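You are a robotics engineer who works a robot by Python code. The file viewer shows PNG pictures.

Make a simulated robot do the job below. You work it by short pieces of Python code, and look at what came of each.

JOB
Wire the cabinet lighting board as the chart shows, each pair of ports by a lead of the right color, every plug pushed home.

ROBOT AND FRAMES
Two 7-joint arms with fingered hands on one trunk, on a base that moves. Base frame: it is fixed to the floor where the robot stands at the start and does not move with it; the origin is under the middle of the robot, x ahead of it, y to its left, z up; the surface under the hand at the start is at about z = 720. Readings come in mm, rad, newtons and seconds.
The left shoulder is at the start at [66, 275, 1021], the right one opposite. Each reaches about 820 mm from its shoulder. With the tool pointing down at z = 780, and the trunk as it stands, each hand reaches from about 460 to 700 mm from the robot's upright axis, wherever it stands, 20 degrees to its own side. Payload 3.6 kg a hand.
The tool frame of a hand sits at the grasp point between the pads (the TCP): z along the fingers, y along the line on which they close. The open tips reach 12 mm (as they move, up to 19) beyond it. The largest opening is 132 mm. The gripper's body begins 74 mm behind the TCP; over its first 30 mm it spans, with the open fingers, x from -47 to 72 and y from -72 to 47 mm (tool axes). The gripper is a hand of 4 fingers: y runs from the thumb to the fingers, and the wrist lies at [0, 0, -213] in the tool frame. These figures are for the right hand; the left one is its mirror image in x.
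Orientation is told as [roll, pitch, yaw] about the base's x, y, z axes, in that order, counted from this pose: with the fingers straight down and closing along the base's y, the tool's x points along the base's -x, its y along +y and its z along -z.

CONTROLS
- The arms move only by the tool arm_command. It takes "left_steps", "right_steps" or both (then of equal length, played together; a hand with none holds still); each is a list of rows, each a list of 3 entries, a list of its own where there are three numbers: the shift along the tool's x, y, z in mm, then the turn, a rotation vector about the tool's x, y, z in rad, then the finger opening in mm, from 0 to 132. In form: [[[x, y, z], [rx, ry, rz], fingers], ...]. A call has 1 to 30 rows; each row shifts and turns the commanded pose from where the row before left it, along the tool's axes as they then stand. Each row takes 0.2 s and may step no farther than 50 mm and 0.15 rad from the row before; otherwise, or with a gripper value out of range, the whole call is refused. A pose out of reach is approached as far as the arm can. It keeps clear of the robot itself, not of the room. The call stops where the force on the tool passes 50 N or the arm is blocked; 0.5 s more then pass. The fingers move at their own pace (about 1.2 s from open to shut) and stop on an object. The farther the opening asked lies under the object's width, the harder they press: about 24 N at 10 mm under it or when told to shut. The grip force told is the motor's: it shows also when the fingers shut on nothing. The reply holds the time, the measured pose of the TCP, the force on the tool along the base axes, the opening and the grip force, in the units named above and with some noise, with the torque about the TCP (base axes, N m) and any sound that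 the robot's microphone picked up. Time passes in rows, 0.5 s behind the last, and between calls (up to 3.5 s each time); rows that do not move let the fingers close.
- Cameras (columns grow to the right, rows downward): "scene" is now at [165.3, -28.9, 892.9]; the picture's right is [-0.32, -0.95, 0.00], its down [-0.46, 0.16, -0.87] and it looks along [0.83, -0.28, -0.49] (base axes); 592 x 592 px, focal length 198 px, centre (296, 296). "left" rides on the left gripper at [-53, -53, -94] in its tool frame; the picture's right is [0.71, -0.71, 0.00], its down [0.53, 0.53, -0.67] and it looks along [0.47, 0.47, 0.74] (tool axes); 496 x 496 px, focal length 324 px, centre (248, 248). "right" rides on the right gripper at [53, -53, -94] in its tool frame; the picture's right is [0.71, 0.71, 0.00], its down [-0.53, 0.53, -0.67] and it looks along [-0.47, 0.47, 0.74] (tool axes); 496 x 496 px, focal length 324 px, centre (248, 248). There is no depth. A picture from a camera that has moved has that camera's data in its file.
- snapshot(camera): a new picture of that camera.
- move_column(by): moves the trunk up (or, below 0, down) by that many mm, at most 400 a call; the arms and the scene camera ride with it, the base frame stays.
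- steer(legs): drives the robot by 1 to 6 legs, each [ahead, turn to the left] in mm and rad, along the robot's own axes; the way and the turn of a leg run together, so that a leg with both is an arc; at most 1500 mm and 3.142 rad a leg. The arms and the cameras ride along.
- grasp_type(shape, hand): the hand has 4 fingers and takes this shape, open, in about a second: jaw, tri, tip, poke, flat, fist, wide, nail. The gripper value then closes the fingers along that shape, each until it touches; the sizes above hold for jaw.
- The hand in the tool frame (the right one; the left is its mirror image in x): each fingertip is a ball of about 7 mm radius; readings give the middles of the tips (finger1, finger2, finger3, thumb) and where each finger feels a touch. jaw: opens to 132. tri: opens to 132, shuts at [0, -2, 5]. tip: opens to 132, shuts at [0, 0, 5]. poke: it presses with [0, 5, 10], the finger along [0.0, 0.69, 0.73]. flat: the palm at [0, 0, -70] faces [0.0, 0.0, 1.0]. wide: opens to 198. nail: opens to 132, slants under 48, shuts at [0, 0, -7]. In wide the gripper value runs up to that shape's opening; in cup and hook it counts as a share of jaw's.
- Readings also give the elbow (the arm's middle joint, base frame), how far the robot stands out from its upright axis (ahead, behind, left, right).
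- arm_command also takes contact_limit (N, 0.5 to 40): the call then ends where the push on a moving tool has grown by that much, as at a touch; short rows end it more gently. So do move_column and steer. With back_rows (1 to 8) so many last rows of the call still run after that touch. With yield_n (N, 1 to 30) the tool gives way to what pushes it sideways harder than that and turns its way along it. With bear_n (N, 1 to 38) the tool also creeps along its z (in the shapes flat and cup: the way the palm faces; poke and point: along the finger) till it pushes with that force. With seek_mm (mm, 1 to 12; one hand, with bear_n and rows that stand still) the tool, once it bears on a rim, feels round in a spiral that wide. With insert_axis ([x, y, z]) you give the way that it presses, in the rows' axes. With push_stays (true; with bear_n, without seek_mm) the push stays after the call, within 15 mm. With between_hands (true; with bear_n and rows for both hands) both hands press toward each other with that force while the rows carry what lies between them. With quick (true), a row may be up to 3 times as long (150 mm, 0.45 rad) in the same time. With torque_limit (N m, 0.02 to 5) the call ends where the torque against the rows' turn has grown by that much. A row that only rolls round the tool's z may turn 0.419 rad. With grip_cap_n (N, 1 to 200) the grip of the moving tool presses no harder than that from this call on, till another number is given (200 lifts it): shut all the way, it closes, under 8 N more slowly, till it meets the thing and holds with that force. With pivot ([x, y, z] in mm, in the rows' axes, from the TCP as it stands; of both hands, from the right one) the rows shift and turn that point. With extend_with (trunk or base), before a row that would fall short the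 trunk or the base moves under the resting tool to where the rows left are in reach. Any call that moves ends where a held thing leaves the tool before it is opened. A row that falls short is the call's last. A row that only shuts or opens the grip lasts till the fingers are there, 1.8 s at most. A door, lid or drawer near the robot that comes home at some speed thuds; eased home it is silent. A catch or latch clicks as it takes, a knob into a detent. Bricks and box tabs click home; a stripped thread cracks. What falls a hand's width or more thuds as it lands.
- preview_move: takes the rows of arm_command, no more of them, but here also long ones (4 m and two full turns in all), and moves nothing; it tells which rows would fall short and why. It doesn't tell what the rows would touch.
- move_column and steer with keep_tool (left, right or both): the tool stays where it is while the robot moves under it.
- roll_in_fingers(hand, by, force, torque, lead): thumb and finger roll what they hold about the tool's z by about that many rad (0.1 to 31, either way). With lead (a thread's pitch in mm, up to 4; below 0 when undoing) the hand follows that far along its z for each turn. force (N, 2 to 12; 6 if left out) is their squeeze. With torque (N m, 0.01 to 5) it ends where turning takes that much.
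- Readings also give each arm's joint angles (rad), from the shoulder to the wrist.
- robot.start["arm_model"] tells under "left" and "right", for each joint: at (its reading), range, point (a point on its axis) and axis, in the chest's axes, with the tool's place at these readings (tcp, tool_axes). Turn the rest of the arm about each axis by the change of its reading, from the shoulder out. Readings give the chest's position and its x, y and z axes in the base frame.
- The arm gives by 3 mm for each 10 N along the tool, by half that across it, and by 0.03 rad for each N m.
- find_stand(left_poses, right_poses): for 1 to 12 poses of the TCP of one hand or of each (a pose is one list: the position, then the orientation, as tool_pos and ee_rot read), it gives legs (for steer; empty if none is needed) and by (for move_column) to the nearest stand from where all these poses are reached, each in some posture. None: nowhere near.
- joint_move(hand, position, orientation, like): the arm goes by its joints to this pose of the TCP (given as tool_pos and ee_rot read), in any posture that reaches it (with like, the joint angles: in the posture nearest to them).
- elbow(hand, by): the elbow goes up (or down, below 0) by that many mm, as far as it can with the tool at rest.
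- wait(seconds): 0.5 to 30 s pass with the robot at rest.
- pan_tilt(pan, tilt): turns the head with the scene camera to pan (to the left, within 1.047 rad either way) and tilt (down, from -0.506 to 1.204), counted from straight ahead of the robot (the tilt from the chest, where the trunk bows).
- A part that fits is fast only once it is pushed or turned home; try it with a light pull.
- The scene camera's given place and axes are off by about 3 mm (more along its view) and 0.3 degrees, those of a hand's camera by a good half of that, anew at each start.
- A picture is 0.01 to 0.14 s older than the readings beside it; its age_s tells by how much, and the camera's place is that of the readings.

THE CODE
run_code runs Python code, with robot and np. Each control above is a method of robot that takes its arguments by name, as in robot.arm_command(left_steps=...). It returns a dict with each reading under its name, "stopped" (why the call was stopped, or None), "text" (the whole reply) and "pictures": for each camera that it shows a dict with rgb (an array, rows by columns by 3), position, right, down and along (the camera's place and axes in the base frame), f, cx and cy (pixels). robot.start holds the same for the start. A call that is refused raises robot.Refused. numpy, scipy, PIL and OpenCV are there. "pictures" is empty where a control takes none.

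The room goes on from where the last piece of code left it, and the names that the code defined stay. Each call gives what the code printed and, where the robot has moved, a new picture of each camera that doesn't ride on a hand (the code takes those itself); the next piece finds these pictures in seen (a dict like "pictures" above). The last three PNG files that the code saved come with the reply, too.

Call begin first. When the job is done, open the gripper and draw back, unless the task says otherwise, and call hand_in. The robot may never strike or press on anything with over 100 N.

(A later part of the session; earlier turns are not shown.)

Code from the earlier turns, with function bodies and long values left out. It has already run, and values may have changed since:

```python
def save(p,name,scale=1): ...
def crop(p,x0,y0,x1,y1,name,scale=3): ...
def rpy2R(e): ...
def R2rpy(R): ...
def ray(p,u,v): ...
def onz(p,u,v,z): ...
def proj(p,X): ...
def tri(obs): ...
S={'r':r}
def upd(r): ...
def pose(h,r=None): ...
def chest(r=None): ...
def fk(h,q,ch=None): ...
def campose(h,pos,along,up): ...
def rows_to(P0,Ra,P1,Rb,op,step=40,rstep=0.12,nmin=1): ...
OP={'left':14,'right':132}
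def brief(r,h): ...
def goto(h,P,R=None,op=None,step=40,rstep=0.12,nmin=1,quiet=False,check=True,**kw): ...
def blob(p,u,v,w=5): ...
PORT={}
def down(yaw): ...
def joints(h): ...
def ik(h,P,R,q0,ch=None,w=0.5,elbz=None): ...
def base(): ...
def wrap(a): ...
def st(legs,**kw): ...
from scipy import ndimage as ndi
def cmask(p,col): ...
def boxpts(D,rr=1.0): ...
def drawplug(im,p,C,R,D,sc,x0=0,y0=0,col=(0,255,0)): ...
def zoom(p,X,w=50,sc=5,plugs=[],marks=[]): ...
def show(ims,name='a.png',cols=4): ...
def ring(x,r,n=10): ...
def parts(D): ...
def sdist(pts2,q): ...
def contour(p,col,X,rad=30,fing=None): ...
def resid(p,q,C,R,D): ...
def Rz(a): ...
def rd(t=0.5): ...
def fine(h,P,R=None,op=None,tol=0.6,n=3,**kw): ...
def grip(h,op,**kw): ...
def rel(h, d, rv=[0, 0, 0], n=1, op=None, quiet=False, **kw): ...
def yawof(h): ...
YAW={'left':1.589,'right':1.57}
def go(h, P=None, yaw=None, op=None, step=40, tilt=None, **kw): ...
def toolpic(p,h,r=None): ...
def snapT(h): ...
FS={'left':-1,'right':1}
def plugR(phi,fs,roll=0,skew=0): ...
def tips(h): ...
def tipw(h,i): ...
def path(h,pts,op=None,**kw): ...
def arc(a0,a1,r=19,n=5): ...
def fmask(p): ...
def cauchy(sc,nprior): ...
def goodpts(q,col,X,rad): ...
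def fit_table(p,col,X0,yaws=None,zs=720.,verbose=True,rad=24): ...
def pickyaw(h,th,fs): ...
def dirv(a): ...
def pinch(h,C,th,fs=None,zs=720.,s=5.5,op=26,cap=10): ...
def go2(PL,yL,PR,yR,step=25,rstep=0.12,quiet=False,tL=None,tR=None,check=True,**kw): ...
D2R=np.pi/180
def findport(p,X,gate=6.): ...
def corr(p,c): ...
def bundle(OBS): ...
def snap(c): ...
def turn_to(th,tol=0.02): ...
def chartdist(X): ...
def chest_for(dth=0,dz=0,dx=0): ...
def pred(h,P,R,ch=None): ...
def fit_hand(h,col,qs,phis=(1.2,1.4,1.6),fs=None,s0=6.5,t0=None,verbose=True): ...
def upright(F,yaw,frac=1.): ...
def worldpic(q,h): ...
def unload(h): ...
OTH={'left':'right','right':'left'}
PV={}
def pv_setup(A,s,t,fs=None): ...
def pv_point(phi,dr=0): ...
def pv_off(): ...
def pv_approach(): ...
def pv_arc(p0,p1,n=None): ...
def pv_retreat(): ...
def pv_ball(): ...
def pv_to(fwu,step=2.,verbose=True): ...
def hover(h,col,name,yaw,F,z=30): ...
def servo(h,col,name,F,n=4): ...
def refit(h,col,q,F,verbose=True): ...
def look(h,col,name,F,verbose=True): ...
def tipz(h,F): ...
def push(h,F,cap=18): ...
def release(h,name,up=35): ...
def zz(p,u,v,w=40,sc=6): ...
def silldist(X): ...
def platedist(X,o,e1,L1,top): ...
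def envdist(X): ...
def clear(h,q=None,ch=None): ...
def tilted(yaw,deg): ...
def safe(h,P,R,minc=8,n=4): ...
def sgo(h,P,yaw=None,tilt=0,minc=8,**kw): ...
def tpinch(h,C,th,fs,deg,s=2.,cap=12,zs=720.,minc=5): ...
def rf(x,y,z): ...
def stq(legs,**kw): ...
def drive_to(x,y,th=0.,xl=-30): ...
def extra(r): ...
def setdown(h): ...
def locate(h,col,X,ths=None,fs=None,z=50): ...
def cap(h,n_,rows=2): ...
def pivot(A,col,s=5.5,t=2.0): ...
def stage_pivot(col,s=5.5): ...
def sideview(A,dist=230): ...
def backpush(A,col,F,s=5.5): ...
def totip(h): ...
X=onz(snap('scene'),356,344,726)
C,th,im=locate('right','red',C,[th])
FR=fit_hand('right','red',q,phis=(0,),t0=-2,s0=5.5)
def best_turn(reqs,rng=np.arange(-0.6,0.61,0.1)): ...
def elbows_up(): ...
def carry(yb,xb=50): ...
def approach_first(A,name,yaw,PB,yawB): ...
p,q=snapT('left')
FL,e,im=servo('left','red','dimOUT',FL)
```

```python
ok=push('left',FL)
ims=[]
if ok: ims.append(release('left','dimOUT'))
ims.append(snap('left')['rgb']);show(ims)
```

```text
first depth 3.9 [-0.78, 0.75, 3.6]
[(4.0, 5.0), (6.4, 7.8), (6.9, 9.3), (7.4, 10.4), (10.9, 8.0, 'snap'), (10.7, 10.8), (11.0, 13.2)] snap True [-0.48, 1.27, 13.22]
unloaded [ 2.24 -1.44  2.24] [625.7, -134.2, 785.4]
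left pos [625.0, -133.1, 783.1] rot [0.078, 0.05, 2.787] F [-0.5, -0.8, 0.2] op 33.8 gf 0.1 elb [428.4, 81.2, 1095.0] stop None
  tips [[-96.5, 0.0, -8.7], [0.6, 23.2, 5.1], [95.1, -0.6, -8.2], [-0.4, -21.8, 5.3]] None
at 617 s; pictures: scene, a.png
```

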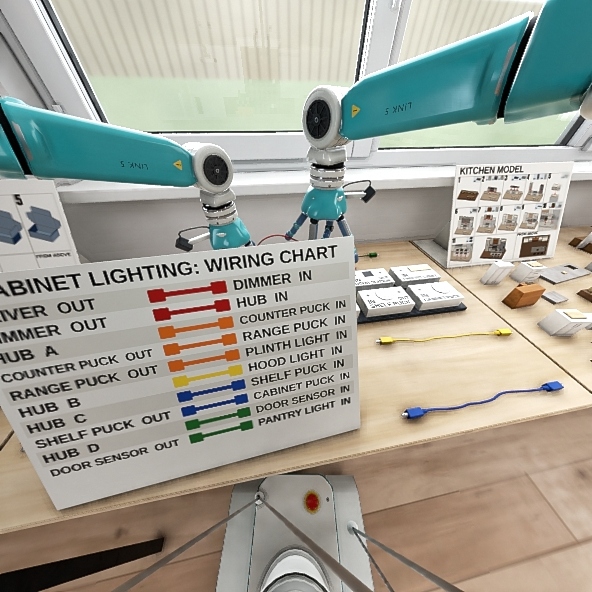

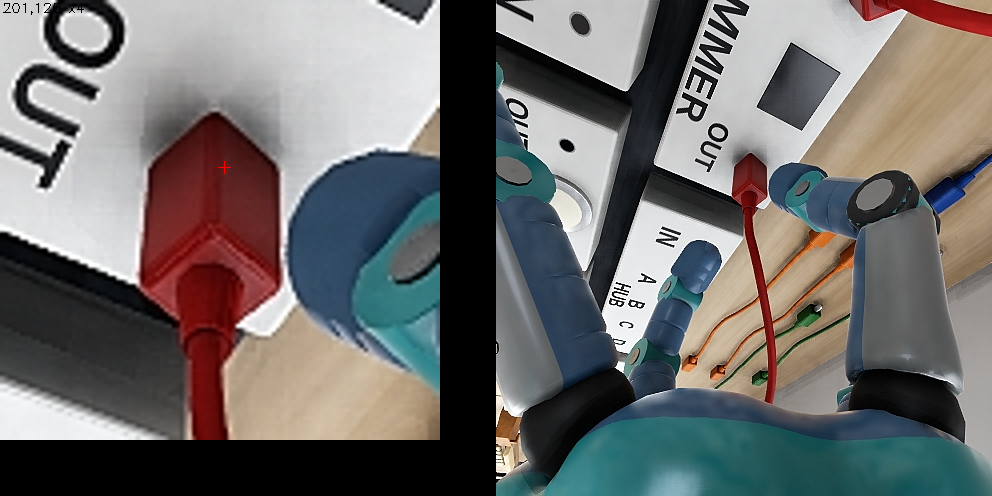

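```python
def pivot(A,col,s=5.5,t=2.0,ff=12.5):
    B=OTH[A];assert S['r'][B+'_shape']=='wide'
    pv_setup(A,s,t);lever=PV['lever']=12.5+s-4.5;hh=PV['hh']=8+5.75-t
    PV.update(r=np.hypot(lever,hh),a0=np.arctan2(hh,lever))
    off=pv_off();out=-off*[1,1,0];out/=np.linalg.norm(out);PV['out']=out
    tgt=pv_point(0)+PV['up']*10+PV['f']*2;RB=pose(B)[1]
    safe(B,tgt-off+out*35,RB);safe(B,pv_point(1.57)-off+out*30+PV['f']*10,RB,n=2)
    goto(B,tgt-off+out*35,step=25,quiet=True)
    r=goto(B,tgt-off,step=6,contact_limit=3,quiet=True);rd()
    pv_to([lever+1,0,hh+4],verbose=False)
    print('start ball',pv_ball().round(1),'clear',clear('left'),clear('right'))
    cap(A,4)
    def loc(ph): 
        a=PV['a0']-ph*D2R;return np.array([PV['r']*np.cos(a),0,PV['r']*np.sin(a)])
    b0=pv_ball();P0=pose(B)[0];M=np.stack([PV['f'],PV['wv'],PV['up']],1)
    path(B,[P0+M@(loc(a)-b0) for a in np.linspace(0,60,11)]);rd();print('mid ball',pv_ball().round(1),'want',loc(60).round(1))
    pv_to([ff+2.5,0,-lever+2],verbose=False)
    for i in range(3):
        b=pv_ball()
        if b[0]<ff+0.8: break
        pv_to([max(ff,b[0]-1.6),0,-lever+0.5],verbose=False)
    ims=[];F=None
    for k in range(3):
        bf=pv_ball();cap(A,12)
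        rel(B,PV['f']*10+out*22,n=4,quiet=True);rd()
        p,q=snapT(A);print('end ball',bf.round(1),'op',S['r'][A+'_opening']);F=fit_hand(A,col,q,phis=(1.0,1.2,1.4,1.6),s0=s,t0=-3*FS[A])
        ims.append(zoom(q,[0,0,10],55,4,[(F['C'],F['R'])]))
        if F['phi']>78*D2R or F['score']<40 or k==2: break
        tf=bf[0]-min(4,(84*D2R-F['phi'])*lever)
        pv_to([bf[0]+7,0,-lever],5,verbose=False);cap(A,4);pv_to([bf[0]+2,0,-lever],verbose=False)
        for i in range(5):
            b=pv_ball()
            if b[0]<tf+0.6: break
            pv_to([max(tf,b[0]-1.6),0,-lever],verbose=False)
    rel(B,out*10+[0,0,30],n=3,quiet=True)
    return F,ims
def board_pivot(A,col,PA,s=5.5):
    B=OTH[A];sg=1 if A=='right' else -1;PA=np.array(PA,float)
    yA=(-10 if A=='right' else 190)*D2R;yB=yA+sg*135*D2R
    Pb=pose(B)[0];sgo(B,[Pb[0]-10,Pb[1]+sg*15,930],None,step=20)
    PB=PA+dirv(yB)*170+[0,0,25];PB[0]=max(PB[0],555)
    sgo(B,[PB[0],max(sg*PB[1],sg*(pose(A)[0][1])+200)*sg,PB[2]],yB)
    best_turn([(A,PA,down(yA)),(B,PA+dirv(yB)*140-[0,0,35],down(yB))])
    sgo(B,PB+[0,sg*30,0],yB)
    sgo(A,PA,yA,step=15)
    upd(robot.grasp_type(shape='wide',hand=B));OP[B]=198;rd()
    return pivot(A,col,s)
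FR,ims=board_pivot('right','red',[622,-250,920],5.9)
show(ims)
```

```text
left [615.6, -116.8, 929.6] pred (78, 'upper') now (92, 'fing')
left [553.7, -111.0, 944.7] pred (63, 'fing') now (63, 'fing')
turn 0.3 [((106, 'cam'), 0.0, 1.09), ((63, 'hand'), 0.0, 1.01)]
base [  50.5   -169.8      0.109] (57, 'fing') (106, 'hand')
left [555.3, -81.0, 945.4] pred (60, 'fing') now (62, 'fing')
right [624.2, -249.8, 918.5] pred (106, 'cam') now (107, 'fing')
start ball [15.7  1.  16.7] clear (43, 'fing') (106, 'fing')
mid ball [15.2 -1.9 -2.4] want [17.1  0.  -6.2]
end ball [ 12.3  -1.5 -11.9] op 4.5
right phi 77.2 s 5.1 w 0.3 t 4.3 roll -0.8 skew -6.5 score 76/211 mid [0.1 0.2 4.2] axis [ 0.219 -0.113  0.969] tip [ 2.1 -2.5 32.4]
end ball [  9.6  -4.5 -12.7] op 3.4
right phi 87.4 s 5.0 w -0.1 t 4.0 roll -1.0 skew -7.1 score 49/193 mid [-0.   0.3  4.2] axis [ 0.044 -0.123  0.991] tip [-2.8 -3.2 32.1]
at 652 s; pictures: scene, a.png
```

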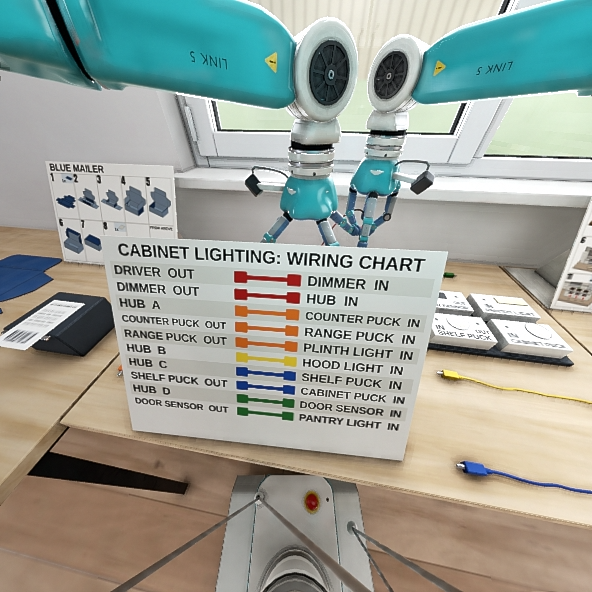

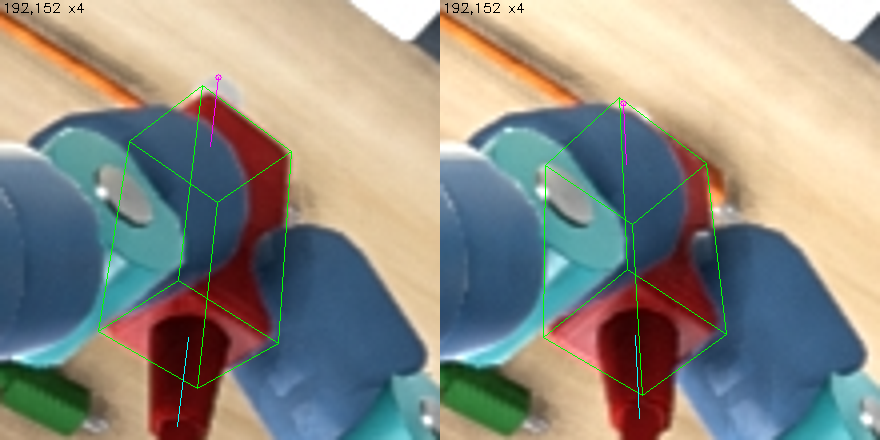

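```python
def second_insert(A,col,name,yaw,F):
    B=OTH[A];sg=1 if A=='right' else -1
    Pb=pose(B)[0];sgo(B,[max(Pb[0],545),Pb[1]+sg*50,Pb[2]+40],None,step=20)
    PB=[530,PORT[name][1]+sg*240,1090]
    sgo(B,PB,None,step=30)
    best_turn([(A,PORT[name]+[0,0,10],down(yaw)),(B,[500,PB[1],1090],down(YAW[B]))])
    hover(A,col,name,yaw,F)
    F,e,im=servo(A,col,name,F)
    return F,im
FR,im=second_insert('right','red','hubIN',45*D2R,FR)
ims=[im]
ok=push('right',FR)
if ok: ims.append(release('right','hubIN'))
ims.append(snap('right')['rgb']);show(ims)
```

```text
left [544.3, -87.7, 951.5] pred (21, 'fing') now (20, 'fing')
left [530.4, 32.3, 1091.4] pred (21, 'fing') now (113, 'fing')
turn 0.3 [((89, 'fore'), 0.0, 1.15), ((110, 'fing'), 0.0, 1.25)]
base [  61.2   -185.4      0.402] (113, 'fing') (103, 'cam')
pred ((97, 'fore'), 0.0, 1.17)
clear (113, 'fing') (110, 'fore')
right refit phi 86.8 s 5.6 t 4.4 skew -6.3 score 43 (was 49) tip [-2.8 -3.  32.7]
  hole seen [ 626.5 -205.3  762. ] tip [ 626.3 -203.4  775. ] err [  0.3  -1.9 -13. ] axis [-0.01  0.   -1.  ]
  hole seen [ 627.4 -204.7  762. ] tip [ 627.6 -203.8  774.6] err [ -0.2  -0.8 -12.6] axis [-0.01  0.03 -1.  ]
  hole seen [ 627.5 -204.6  762. ] tip [ 627.6 -203.4  774.8] err [ -0.1  -1.3 -12.8] axis [-0.02  0.04 -1.  ]
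  hole seen [ 627.9 -205.8  762. ] tip [ 628.2 -205.4  773. ] err [ -0.4  -0.5 -11. ] axis [-0.02  0.04 -1.  ]
right pos [624.9, -210.0, 791.4] rot [0.121, -0.048, 0.778] F [-0.8, -0.6, -0.4] op 4.6 gf 11.6 elb [486.6, -464.5, 1096.8] stop stopped in row 11 (right hand): the force on the tool changed by as much as was asked; the commanded pose now lies on the row's line, as far along as the tool got
first depth 3.1 [0.44, -1.12, 0.6]
[(2.8, 3.2), (3.9, 5.6), (5.0, 6.6), (6.4, 8.9), (7.9, 10.5), (11.0, 8.2, 'snap'), (11.2, 10.7), (10.1, 12.3)] snap True [-0.58, -0.76, 12.34]
unloaded [ 0.33  1.93 -0.7 ] [624.5, -209.6, 784.5]
right pos [625.2, -210.4, 784.4] rot [0.121, -0.048, 0.776] F [-0.3, 0.0, 0.7] op 31.8 gf 0.1 elb [483.0, -464.8, 1093.5] stop None
  tips [[94.7, -0.1, -8.3], [-0.2, 23.1, 5.1], [-95.9, 0.4, -9.0], [0.1, -22.8, 5.9]] None
at 687 s; pictures: scene, a.png
```

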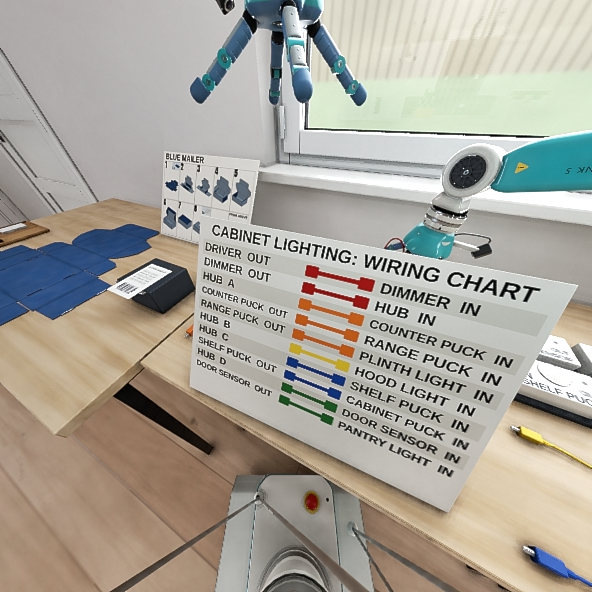

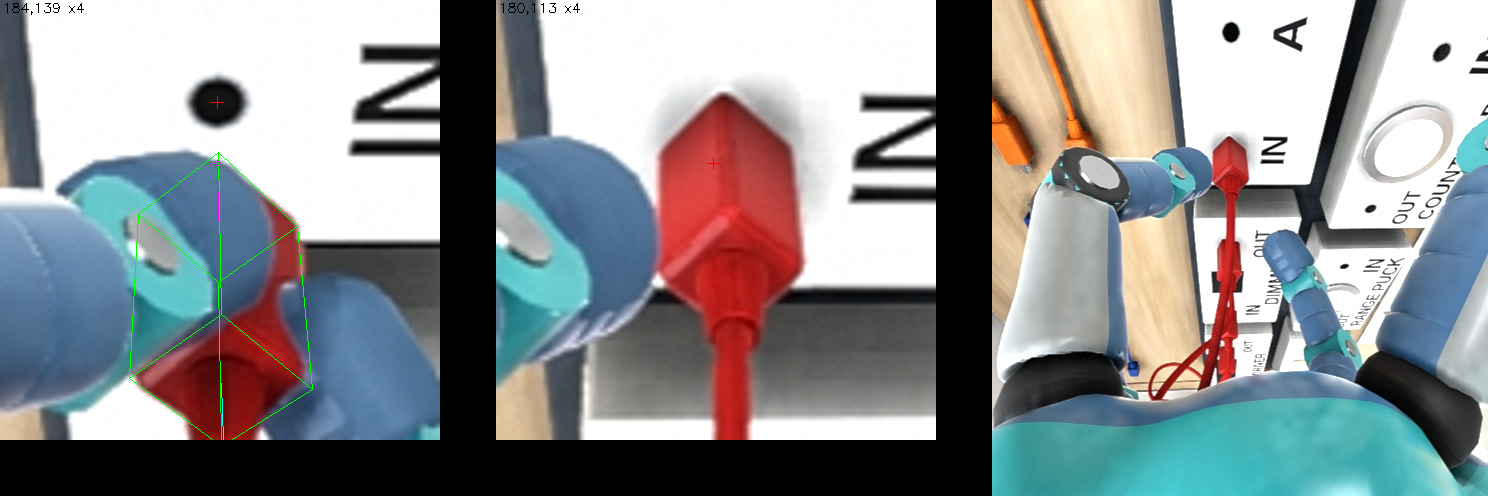

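```python
rel('right',[0,0,70],n=4,quiet=True)
sgo('right',[620,-300,980],70*D2R,step=25)
totip('left');sgo('left',rf(450,200,1110),None)
stq([[0,0.62-base()[2]]],keep_tool='right');print(base())
print(pred('right',[744,-471,733],down(88*D2R)))
sgo('right',[690,-470,950],88*D2R,op=26)
sgo('right',[700,-470,800],88*D2R,step=25)
sgo('right',[744,-471,775],88*D2R,step=12,contact_limit=4)
C,th,im=locate('right','orange',[744,-477],[-92*D2R])
show([im,snap('right')['rgb']])
```

```text
right [624.5, -299.7, 980.8] pred (135, 'fing') now (157, 'hand')
left [395.6, 173.1, 1107.4] pred (100, 'fing') now (116, 'fing')
[  62.3   -201.5      0.628]
((24, 'fore'), 0.0, 0.91)
right [687.1, -468.4, 951.0] pred (92, 'fing') now (99, 'hand')
right [704.3, -472.0, 798.9] pred (36, 'cam') now (33, 'cam')
right [743.0, -469.6, 775.4] pred (18, 'cam') now (18, 'cam')
orange at 739.0 -475.0 dir -92.1 score 96/199
at 705 s; pictures: scene, a.png
```

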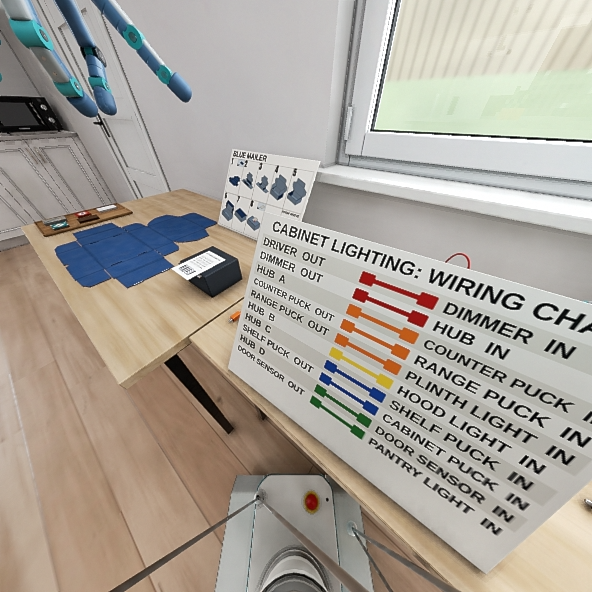

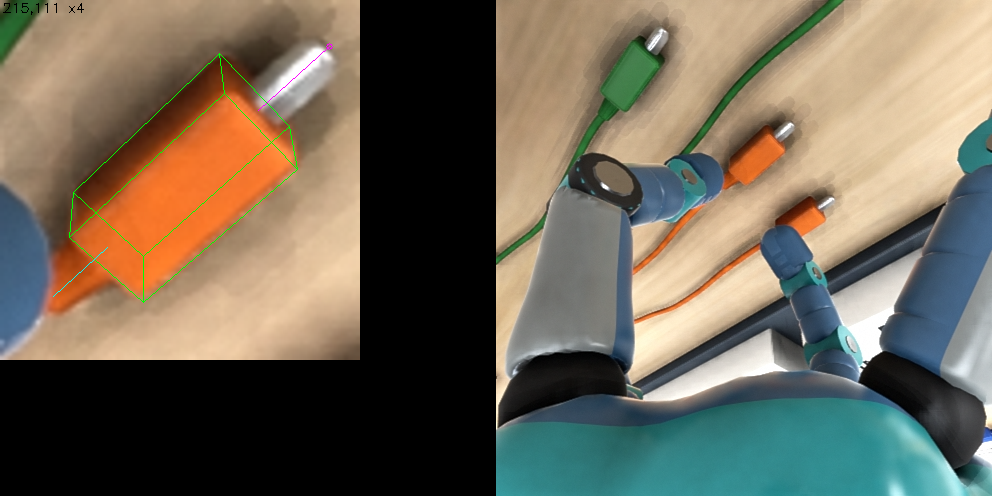

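```python
pinch('right',C,th,op=22,cap=11)
rel('right',[-6,4,35],n=5,quiet=True);rd()
p,q=snapT('right');FR=fit_hand('right','orange',q,phis=(0,),t0=-2,s0=5.5);im=zoom(q,[0,0,5],55,4,[(FR['C'],FR['R'])])
sgo('right',[715,-430,820],None,step=12)
sgo('right',[705,-330,930],None,step=12)
sgo('right',[715,-240,990],None,step=10);rd(1)
sgo('right',[715,-240,1070],None,step=8);p1=snap('right')
r=upd(robot.move_column(by=180));brief(r,'right')
sgo('right',rf(450,-130,1310),base()[2]+70*D2R,step=15)
upd(robot.pan_tilt(pan=-0.4,tilt=0.55))
show([im,p1['rgb']])
```

```text
right pos [739.6, -470.3, 732.8] rot [0.001, -0.002, 1.541] F [0.0, 0.7, 2.1] op 22.8 gf 0.1 elb [516.5, -543.3, 1115.7] stop stopped in row 8 (right hand): the force on the tool changed by as much as was asked; the commanded pose now lies on the row's line, as far along as the tool got
down [739.6, -470.3, 732.8] target [ 739.2 -469.5  730. ] [None, [0.7, 15.9, 13.2], None, [1.6, -19.2, 13.6]]
right pos [739.5, -470.6, 732.4] rot [0.001, -0.002, 1.541] F [-0.1, -0.2, 1.0] op 10.6 gf 11.1 elb [516.5, -543.3, 1115.7] stop None
  tips [[87.8, -0.9, -3.7], [-0.3, 10.4, 4.4], [-88.1, -0.3, -3.0], [0.0, -9.9, 5.2]] [None, [0.4, 7.0, 3.9], None, [0.5, -6.7, 5.5]]
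right phi 7.0 s 6.3 w 0.1 t -0.4 roll 0.1 skew 3.9 score 92/446 mid [-0.2  0.2  4.8] axis [0.99  0.069 0.122] tip [28.9  2.3  8. ]
right [717.6, -428.8, 819.6] pred (16, 'cam') now (20, 'cam')
right [704.4, -332.6, 928.6] pred (22, 'cam') now (76, 'cam')
right [714.4, -237.8, 992.9] pred (81, 'hand') now (96, 'fing')
right [714.2, -241.4, 1068.7] pred (102, 'fing') now (138, 'fing')
right pos [715.6, -240.9, 1247.1] rot [0.001, 0.002, 1.539] F [0.7, -0.5, -0.5] op 10.6 gf 11.7 elb [562.0, -484.9, 1422.3] stop None
right [501.9, -41.8, 1311.2] pred (212, 'cam') now (317, 'fing')
at 735 s; pictures: scene, a.png
```

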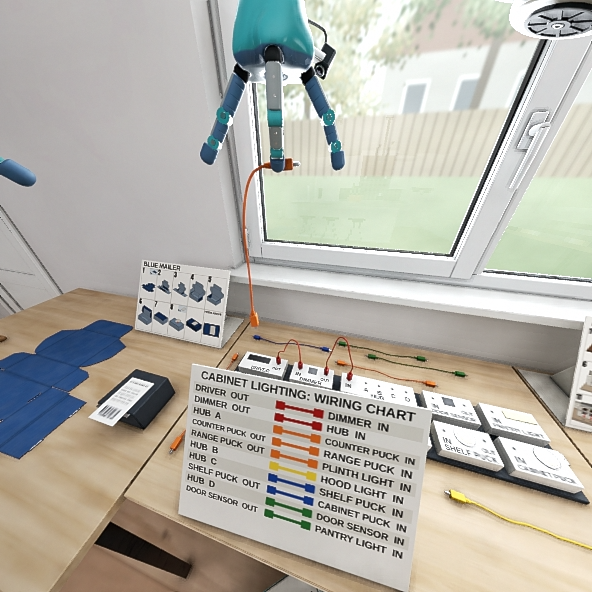

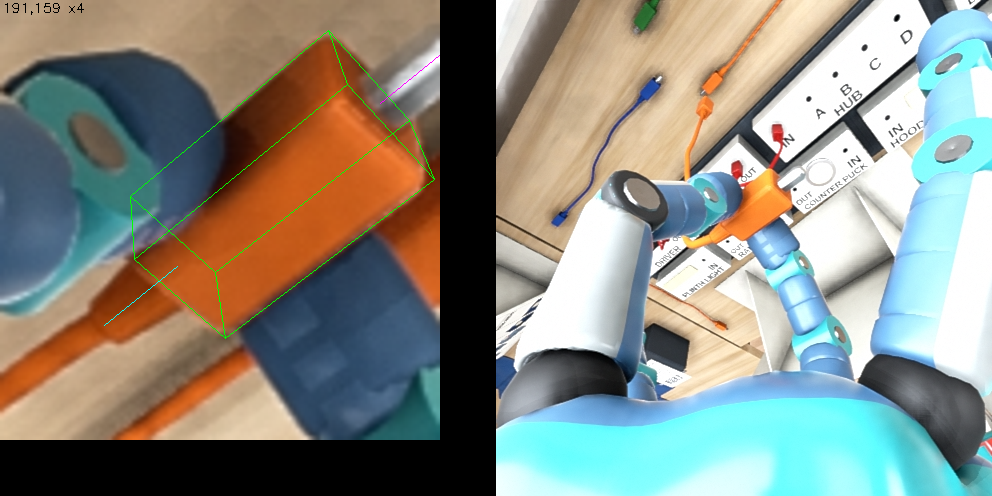

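```python
def to_stage(h):
    o=OTH[h];sg=1 if h=='right' else -1
    drive_to(-30,-545)
    upd(robot.pan_tilt(pan=0,tilt=0.75))
    sgo(o,[300,-545+sg*330,1280],90*D2R)
    sgo(h,[345,-545+sg*30,1230],None,step=15)
    upd(robot.move_column(by=float(1208-chest()[0][2])))
def lay_right():
    sgo('right',[345,-480,1020],90*D2R,step=8);rd(3)
    sgo('right',[345,-480,990],step=5);rd(1)
    sgo('right',[345,-515,950],step=8)
    sgo('right',[345,-595,880],step=10)
    sgo('right',[345,-660,820],step=10)
    sgo('right',[345,-690,810],step=8)
to_stage('right');lay_right()
p,q=snapT('right');FR=fit_hand('right','orange',q,phis=(0,),t0=-2,s0=5.5)
show([zoom(q,[0,0,5],55,4,[(FR['C'],FR['R'])])])
```

```text
base [ -32.    -558.7     -0.004]
left [296.8, -211.9, 1279.9] pred (280, 'fing') now (297, 'fing')
right [347.1, -514.4, 1228.4] pred (268, 'fing') now (268, 'fing')
right [345.9, -478.1, 1020.5] pred (110, 'fing') now (109, 'fing')
right [345.2, -480.1, 989.8] pred (100, 'fing') now (101, 'fing')
right [344.5, -516.9, 948.2] pred (104, 'fing') now (121, 'fing')
right [347.2, -593.9, 878.1] pred (136, 'fing') now (189, 'fing')
right [343.8, -661.4, 820.7] pred (204, 'fing') now (255, 'fing')
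right [343.8, -688.5, 812.1] pred (262, 'fing') now (273, 'cam')
right phi -1.6 s 5.1 w 0.2 t 1.5 roll -1.6 skew 1.9 score 104/236 mid [ 0.3 -0.2  3.8] axis [ 0.999  0.033 -0.027] tip [28.4  1.   4.5]
at 786 s; pictures: scene, a.png
```

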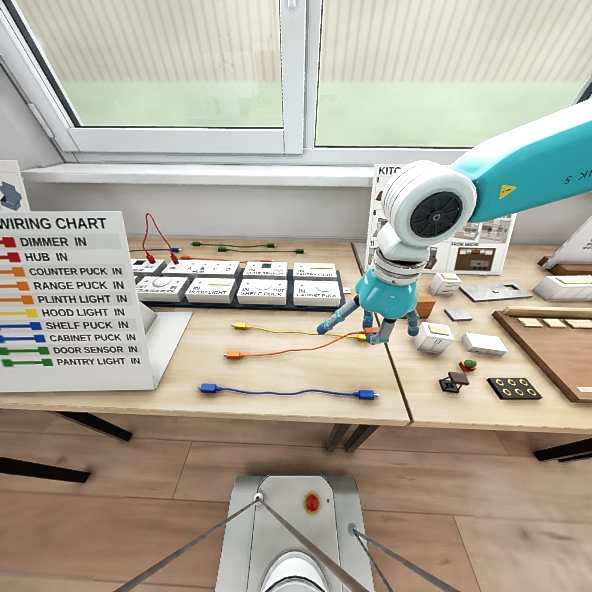

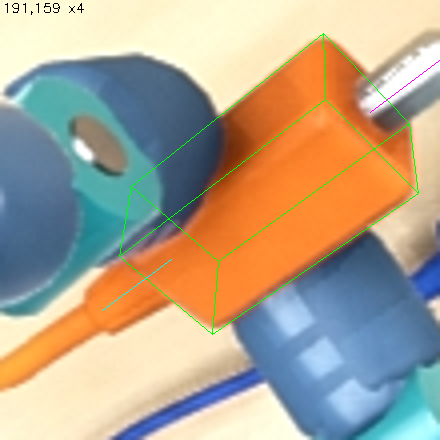

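```python
def stage_pivot_r(col,s=5.5):
    sgo('right',[385,-640,830],45*D2R,step=15);sgo('right',[410,-600,850],0*D2R,step=12)
    sgo('left',[290,-420,1080],135*D2R);sgo('left',[290,-440,930],135*D2R)
    if S['r']['left_shape']!='wide': upd(robot.grasp_type(shape='wide',hand='left'))
    OP['left']=198;rd()
    return pivot('right',col,s)
X2=onz(seen['scene'],235,355,726);print(X2)
FR,ims=stage_pivot_r('orange',5.3)
sgo('right',[400,-630,820],45*D2R,step=15)
sgo('left',[320,-440,880],110*D2R);totip('left')
sgo('left',X2+[0,-6,55],90*D2R,step=20)
C,th,im=locate('left','orange',X2)
show(ims+[im])
```

```text
[ 343.026 -434.098  726.   ]
right [385.5, -640.7, 829.9] pred (269, 'fing') now (274, 'fing')
right [409.7, -598.9, 850.3] pred (241, 'hand') now (240, 'hand')
left [288.7, -422.1, 1080.8] pred (135, 'fing') now (172, 'fing')
left [289.5, -438.8, 929.7] pred (126, 'cam') now (126, 'fing')
start ball [12.6  0.6 14.6] clear (111, 'upper') (241, 'hand')
mid ball [18.1 -2.7 -2.6] want [16.8  0.  -5.6]
end ball [ 12.6  -0.4 -14.9] op 7.2
right phi 77.4 s 5.8 w 0.1 t 3.0 roll 2.9 skew -7.1 score 81/230 mid [-0.4  0.8  3.7] axis [ 0.216 -0.124  0.969] tip [ 2.9 -2.9 32.3]
end ball [ 10.    0.7 -11.6] op 5.3
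right phi 87.1 s 7.9 w -0.1 t 2.0 roll -2.3 skew 1.0 score 21/158 mid [-0.2  0.6  4.4] axis [0.051 0.017 0.999] tip [-0.7  1.1 35.3]
right [401.0, -629.5, 819.0] pred (248, 'hand') now (271, 'hand')
left [322.2, -441.0, 876.8] pred (57, 'cam') now (57, 'cam')
left [343.3, -441.7, 782.8] pred (23, 'fing') now (29, 'fing')
orange at 343.0 -434.1 dir 0.0 score 0/0
at 830 s; pictures: scene, a.png
```

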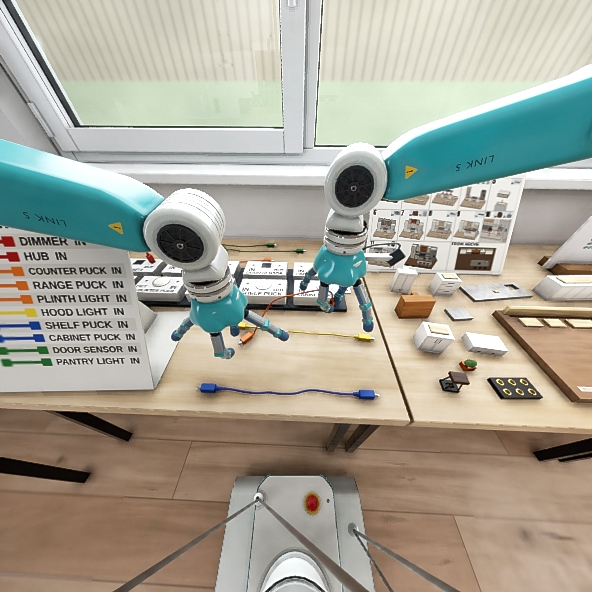

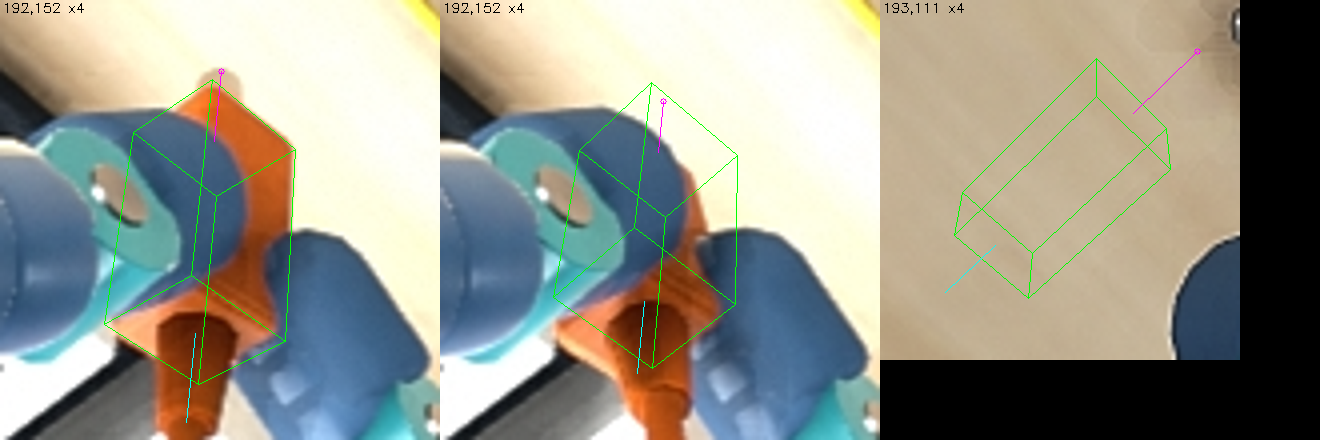

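```python
sgo('left',[300,-440,900],135*D2R)
upd(robot.grasp_type(shape='wide',hand='left'));OP['left']=198
sgo('right',[410,-600,850],90*D2R,step=15)
def backpush(A,col,F,s=5.5):
    B=OTH[A];pv_setup(A,s,0,fs=-FS[A]);lever=12.5+s-4.5
    off=pv_off();out=-off*[1,1,0];out/=np.linalg.norm(out);PV['out']=out
    M=np.stack([PV['f'],PV['wv'],PV['up']],1);tgt=PV['piv']+M@[28,0,-lever];RB=pose(B)[1]
    safe(B,tgt-off+out*30,RB);goto(B,tgt-off+out*30,step=20,quiet=True);goto(B,tgt-off,step=6,contact_limit=3,quiet=True);rd()
    pv_to([22,0,-lever],verbose=False);cap(A,4);ims=[]
    for i in range(8):
        b=pv_ball();pv_to([b[0]-1.2,0,-lever],verbose=False);print(pv_ball().round(1),end=' ')
        p,q=snapT(A);F=fit_hand(A,col,q,phis=(1.45,1.6,1.75),s0=s,t0=-2.7*FS[A])
        if (F['phi']<88*D2R and F['score']>42) or pv_ball()[0]<14.5: break
    ims.append(zoom(q,[0,0,10],55,4,[(F['C'],F['R'])]))
    cap(A,12);rel(B,PV['f']*10+out*22,n=4,quiet=True);rel(B,out*10+[0,0,30],n=3,quiet=True)
    p,q=snapT(A);F=fit_hand(A,col,q,phis=(1.3,1.45,1.6,1.75),s0=s,t0=-2.7*FS[A]);ims.append(zoom(q,[0,0,10],55,4,[(F['C'],F['R'])]))
    return F,ims
FR,ims=backpush('right','orange',FR);show(ims)
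```

```text
left [298.4, -439.2, 899.2] pred (29, 'fing') now (106, 'cam')
right [410.4, -600.8, 851.4] pred (208, 'fing') now (208, 'fing')
[ 20.8   0.5 -12.2] right phi 92.3 s 4.7 w 0.1 t 3.8 roll 1.4 skew -2.8 score 53/225 mid [-0.1  0.2  5.1] axis [-0.041 -0.049  0.998] tip [-5.1 -1.2 32.5]
[ 20.1  -0.3 -13.3] right phi 92.0 s 4.7 w 0.1 t 3.8 roll 1.8 skew -2.9 score 47/227 mid [-0.1  0.2  5.1] axis [-0.035 -0.051  0.998] tip [-4.9 -1.3 32.6]
[ 19.5  -0.2 -14.6] right phi 89.9 s 4.8 w 0.0 t 3.7 roll 1.7 skew -3.0 score 49/232 mid [-0.1  0.2  5.1] axis [ 0.002 -0.052  0.999] tip [-3.7 -1.4 32.8]
[ 17.5  -0.8 -15. ] right phi 85.0 s 5.2 w -0.1 t 3.7 roll -0.2 skew -3.0 score 61/230 mid [-0.1  0.2  5.1] axis [ 0.088 -0.052  0.995] tip [-1.3 -1.3 33.4]
right phi 84.3 s 5.2 w 0.2 t 3.9 roll 2.8 skew -6.9 score 82/197 mid [-0.   0.9  5.1] axis [ 0.099 -0.121  0.988] tip [-1.1 -2.5 33.3]
at 848 s; pictures: scene, a.png
```

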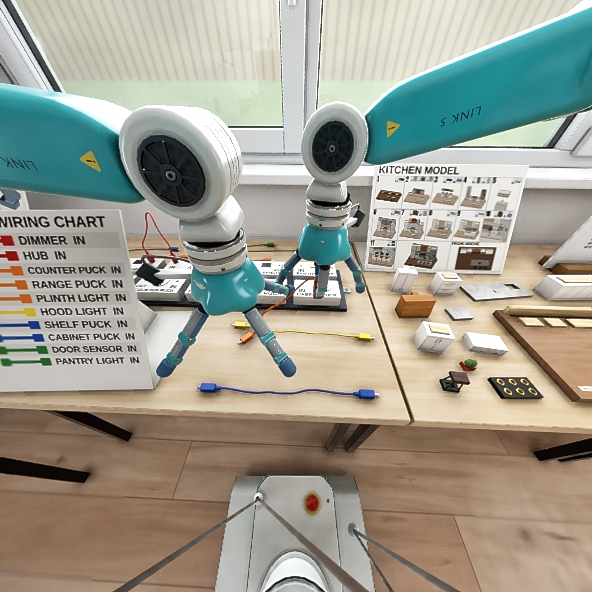

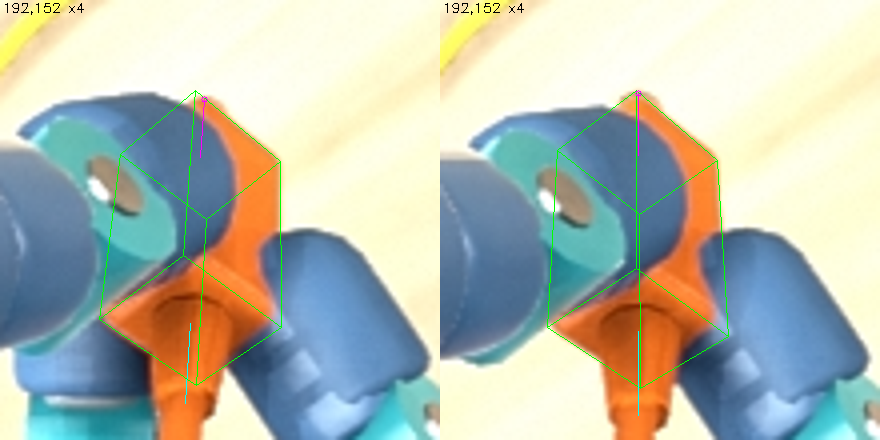

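```python
def find_plug(p,col,X,rad=60,zs=720.):
    m=ndi.binary_closing(cmask(p,col),iterations=1);dt=ndi.distance_transform_edt(m)
    vv,uu=np.nonzero(dt>1.5)
    if len(uu)==0: return None
    d=p['along'][None]+np.outer((uu+.5-p['cx'])/p['f'],p['right'])+np.outer((vv+.5-p['cy'])/p['f'],p['down'])
    tt=(zs+6-p['position'][2])/d[:,2];W=p['position']+d*tt[:,None];th_=dt[vv,uu]*tt/p['f']
    ok=(np.linalg.norm(W[:,:2]-np.array(X)[:2],axis=1)<rad)&(th_>3.8)&(th_<11)&(tt>0)
    if ok.sum()<3: return None
    W=W[ok];c=W[np.argmax(th_[ok])];return W[np.linalg.norm(W-c,axis=1)<14].mean(0)
def pick2(h,col,X,yaw0):
    sg=1 if h=='left' else -1
    totip(h)
    sgo(h,[X[0]-22,X[1]-sg*15,800],yaw0,step=25);rd()
    p=snap(h);X1=find_plug(p,col,X);print('found',X1)
    C,th=fit_table(p,col,X1);im0=zoom(p,C,45,4,[(C,Rz(th))])
    return C,th,im0
def pick3(h,col,C,th,op=22):
    sgo(h,C-5.5*dirv(th)+[0,0,48],pickyaw(h,th,FS[h]),step=15)
    rd();p=snap(h);C,th2=fit_table(p,col,C,[th,th+np.pi]);im=zoom(p,C,45,4,[(C,Rz(th2))])
    assert abs(wrap(th2-th))<0.5
    pinch(h,C,th2,op=op)
    rel(h,[0,0,45],n=5,quiet=True);rd()
    p,q=snapT(h);F=fit_hand(h,col,q,phis=(0,),t0=-2*FS[h],s0=5.5)
    return F,[im,zoom(q,[0,0,5],55,4,[(F['C'],F['R'])])]
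X2=onz(seen['scene'],246,339,726);print(X2)
sgo('left',[310,-440,890],120*D2R)
sgo('right',[400,-640,810],45*D2R,step=15)
C,th,im=pick2('left','orange',X2,110*D2R)
show([im,snap('left')['rgb']])
```

```text
[ 380.365 -450.221  726.   ]
left [306.9, -440.3, 891.2] pred (67, 'fing') now (68, 'fing')
right [399.7, -642.0, 809.2] pred (224, 'fing') now (263, 'fing')
left [358.8, -466.8, 796.1] pred (49, 'cam') now (56, 'fing')
found [ 386.628 -451.036  726.   ]
orange at 387.7 -451.5 dir 134.4 score 151/256
at 856 s; pictures: scene, a.png
```

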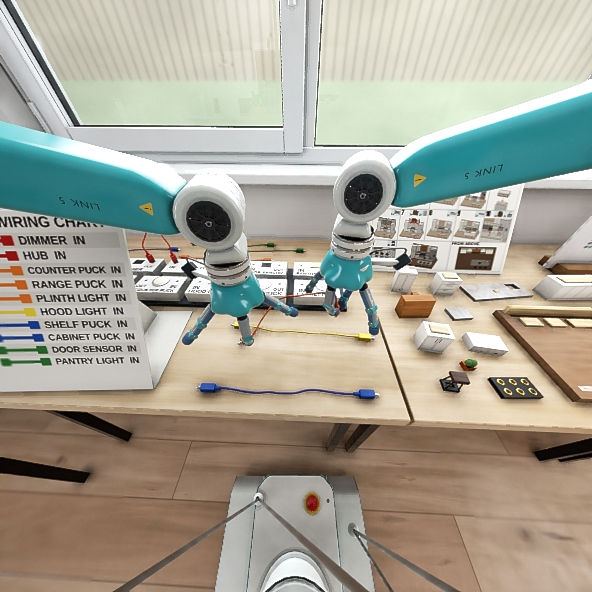

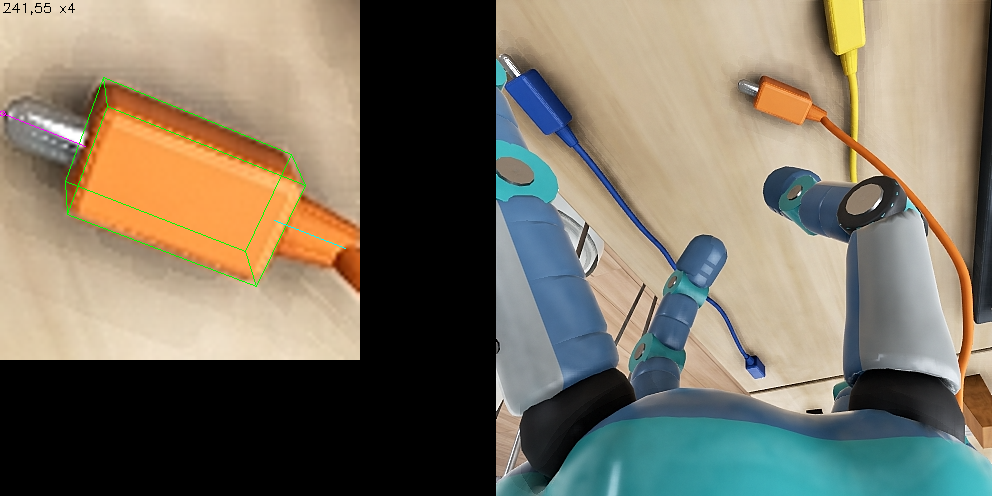

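```python
FL,ims=pick3('left','orange',C,th,op=21)
carry(-215)
approach_first('right','counterIN',45*D2R,[570,-70,890],135*D2R)
p,q=snapT('right');FR=refit('right','orange',q,FR)
hover('right','orange','counterIN',45*D2R,FR)
FR,e,im=servo('right','orange','counterIN',FR)
show(ims+[im,snap('right')['rgb']])
```

```text
left [393.2, -456.5, 775.7] pred (41, 'cam') now (42, 'cam')
orange at 408.6 -463.7 dir 150.2 score 44/72
left pos [404.2, -459.6, 755.9] rot [0.0, 0.007, 2.516] F [-1.3, -0.6, 0.7] op 20.7 gf 0.1 elb [279.3, -215.7, 1071.7] stop stopped in row 4 (left hand): the force on the tool changed by as much as was asked; the commanded pose now lies on the row's line, as far along as the tool got
left pos [416.0, -469.9, 750.2] rot [0.001, 0.048, 2.611] F [-0.7, -0.9, 7.9] op 20.7 gf 0.2 elb [278.4, -226.0, 1062.2] stop stopped in row 2 (left hand): the force on the tool changed by as much as was asked; the commanded pose now lies on the row's line, as far along as the tool got
down [416.0, -469.9, 750.2] target [ 413.4 -466.4  730. ] [None, None, [98.0, 0.1, -6.3], None]
left pos [417.2, -470.0, 750.9] rot [0.002, 0.051, 2.612] F [-2.0, -0.3, 9.1] op 0.1 gf 9.7 elb [275.9, -227.1, 1065.2] stop None
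  tips [[-82.6, 0.4, 1.7], [-0.2, 4.8, 9.4], [96.5, 0.4, -10.9], [0.1, -2.7, 6.2]] [None, None, [96.9, -0.9, -5.7], None]
left phi -0.0 s 5.5 w 0.0 t -2.0 roll -18.8 skew -1.4 score -0/64 mid [-0.   1.   7.8] axis [-1.    -0.024 -0.   ] tip [-28.5  -0.3   9.7]
elbows [315.5, -214.1, 1270.2] [309.1, -912.0, 1285.0]
base [  52.    -188.1      0.005]
turn 0.2 [((42, 'fore'), 0.0, 1.34), ((91, 'hand'), 0.0, 0.89)]
base [  50.3   -205.9      0.198] (126, 'fing') (115, 'fing')
(92, 'hand') (63, 'hand')
right refit phi 80.3 s 5.3 t 4.4 skew -8.8 score 49 (was 82) tip [ 0.3 -3.6 33.4]
pred ((48, 'fore'), 0.0, 1.47)
clear (92, 'hand') (58, 'fore')
right refit phi 79.3 s 6.7 t 5.9 skew -5.1 score 83 (was 49) tip [-0.3 -2.  35.2]
  hole seen [ 540.6 -246.5  762. ] tip [ 541.6 -243.9  771.2] err [-1.  -2.6 -9.2] axis [-0.06  0.03 -1.  ]
  hole seen [ 540.3 -246.3  762. ] tip [ 540.1 -247.1  771.5] err [ 0.2  0.8 -9.5] axis [-0.07  0.03 -1.  ]
  hole seen [ 539.3 -247.6  762. ] tip [ 538.7 -246.   769.5] err [ 0.6 -1.6 -7.5] axis [-0.07  0.03 -1.  ]
  hole seen [ 540.2 -248.4  762. ] tip [ 540.7 -247.4  769.8] err [-0.5 -0.9 -7.8] axis [-0.07  0.03 -1.  ]
at 914 s; pictures: scene, a.png
```

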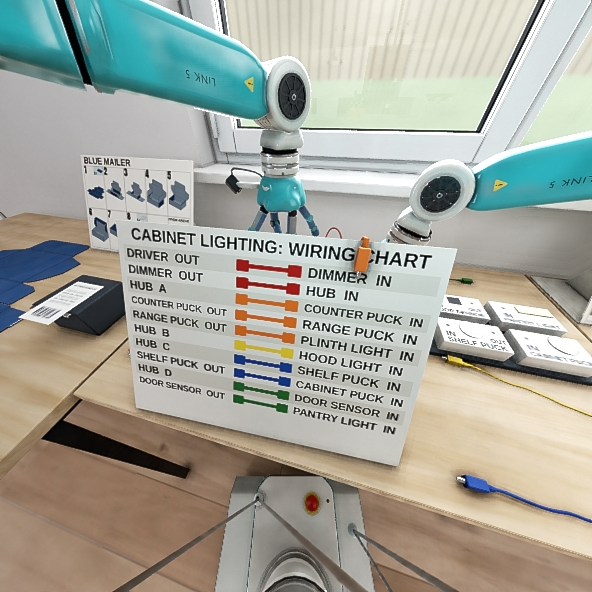

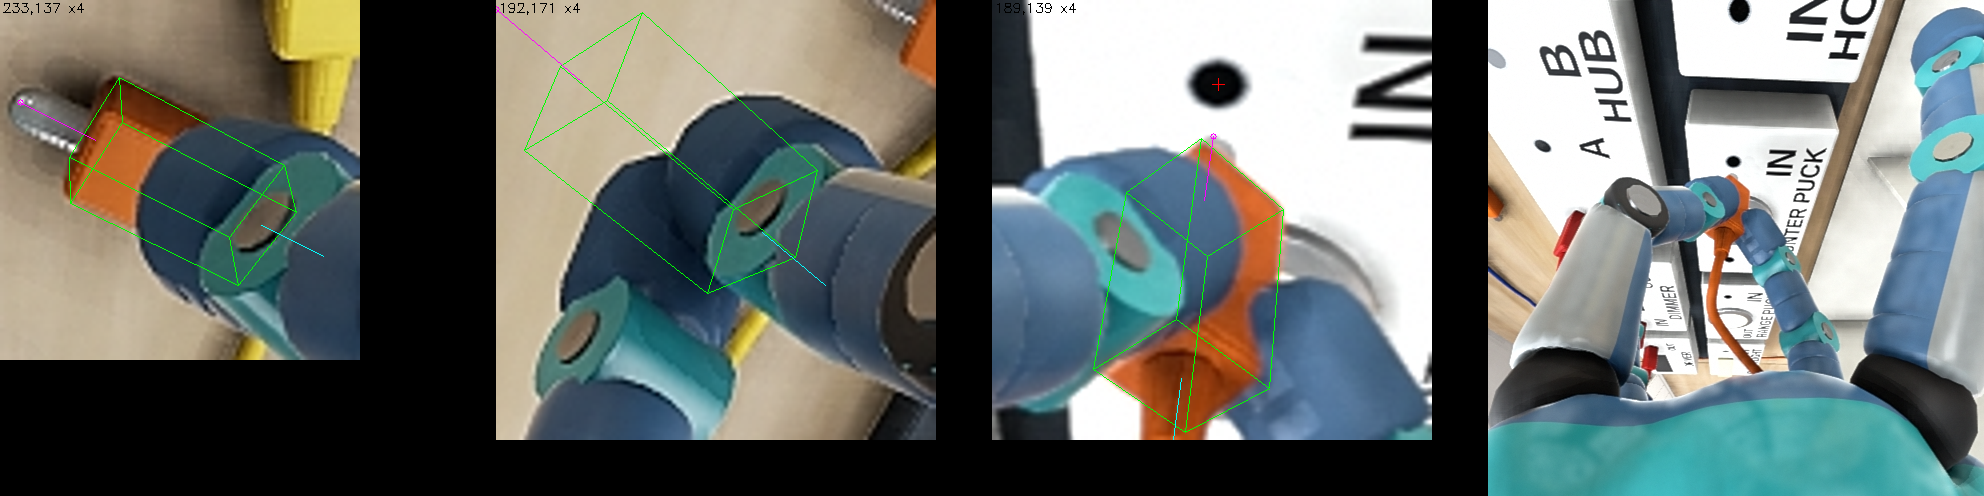

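```python
ps=snap('scene')
marks=[[427,-306,983],[427,118,983],[277,-307,720],[277,117,722]]
im0=zoom(ps,(290,330),200,2,[],[np.array(m,float) for m in marks]+[np.array([422,-432,726.]),np.array([277,-400,726.])])
go2([570,-60,960],None,[535,-246,860],45*D2R,step=10,quiet=True)
go2([560,-20,1090],None,[520,-246,980],None,step=12,quiet=True)
go2([500,40,1110],None,[490,-246,1100],None,step=12,quiet=True)
r=upd(robot.move_column(by=175));brief(r,'right')
sgo('right',[470,-246,1310],None,step=10)
upd(robot.pan_tilt(pan=-0.2,tilt=0.5))
p,q=snapT('right');F=fit_hand('right','orange',q,s0=5.5)
show([im0,zoom(q,[0,0,10],55,4,[(F['C'],F['R'])])])
```

```text
right pos [493.4, -247.4, 1272.7] rot [0.004, 0.005, 0.783] F [0.8, 0.5, 0.1] op 4.7 gf 12.1 elb [448.4, -531.9, 1454.3] stop None
right [465.7, -246.1, 1310.2] pred (280, 'fing') now (310, 'fing')
right phi 78.0 s 3.7 w -0.3 t 2.8 roll 4.2 skew -4.0 score 44/217 mid [-0.6 -0.2  4.3] axis [ 0.207 -0.07   0.976] tip [ 2.2 -2.6 30.9]
at 932 s; pictures: scene, a.png
```

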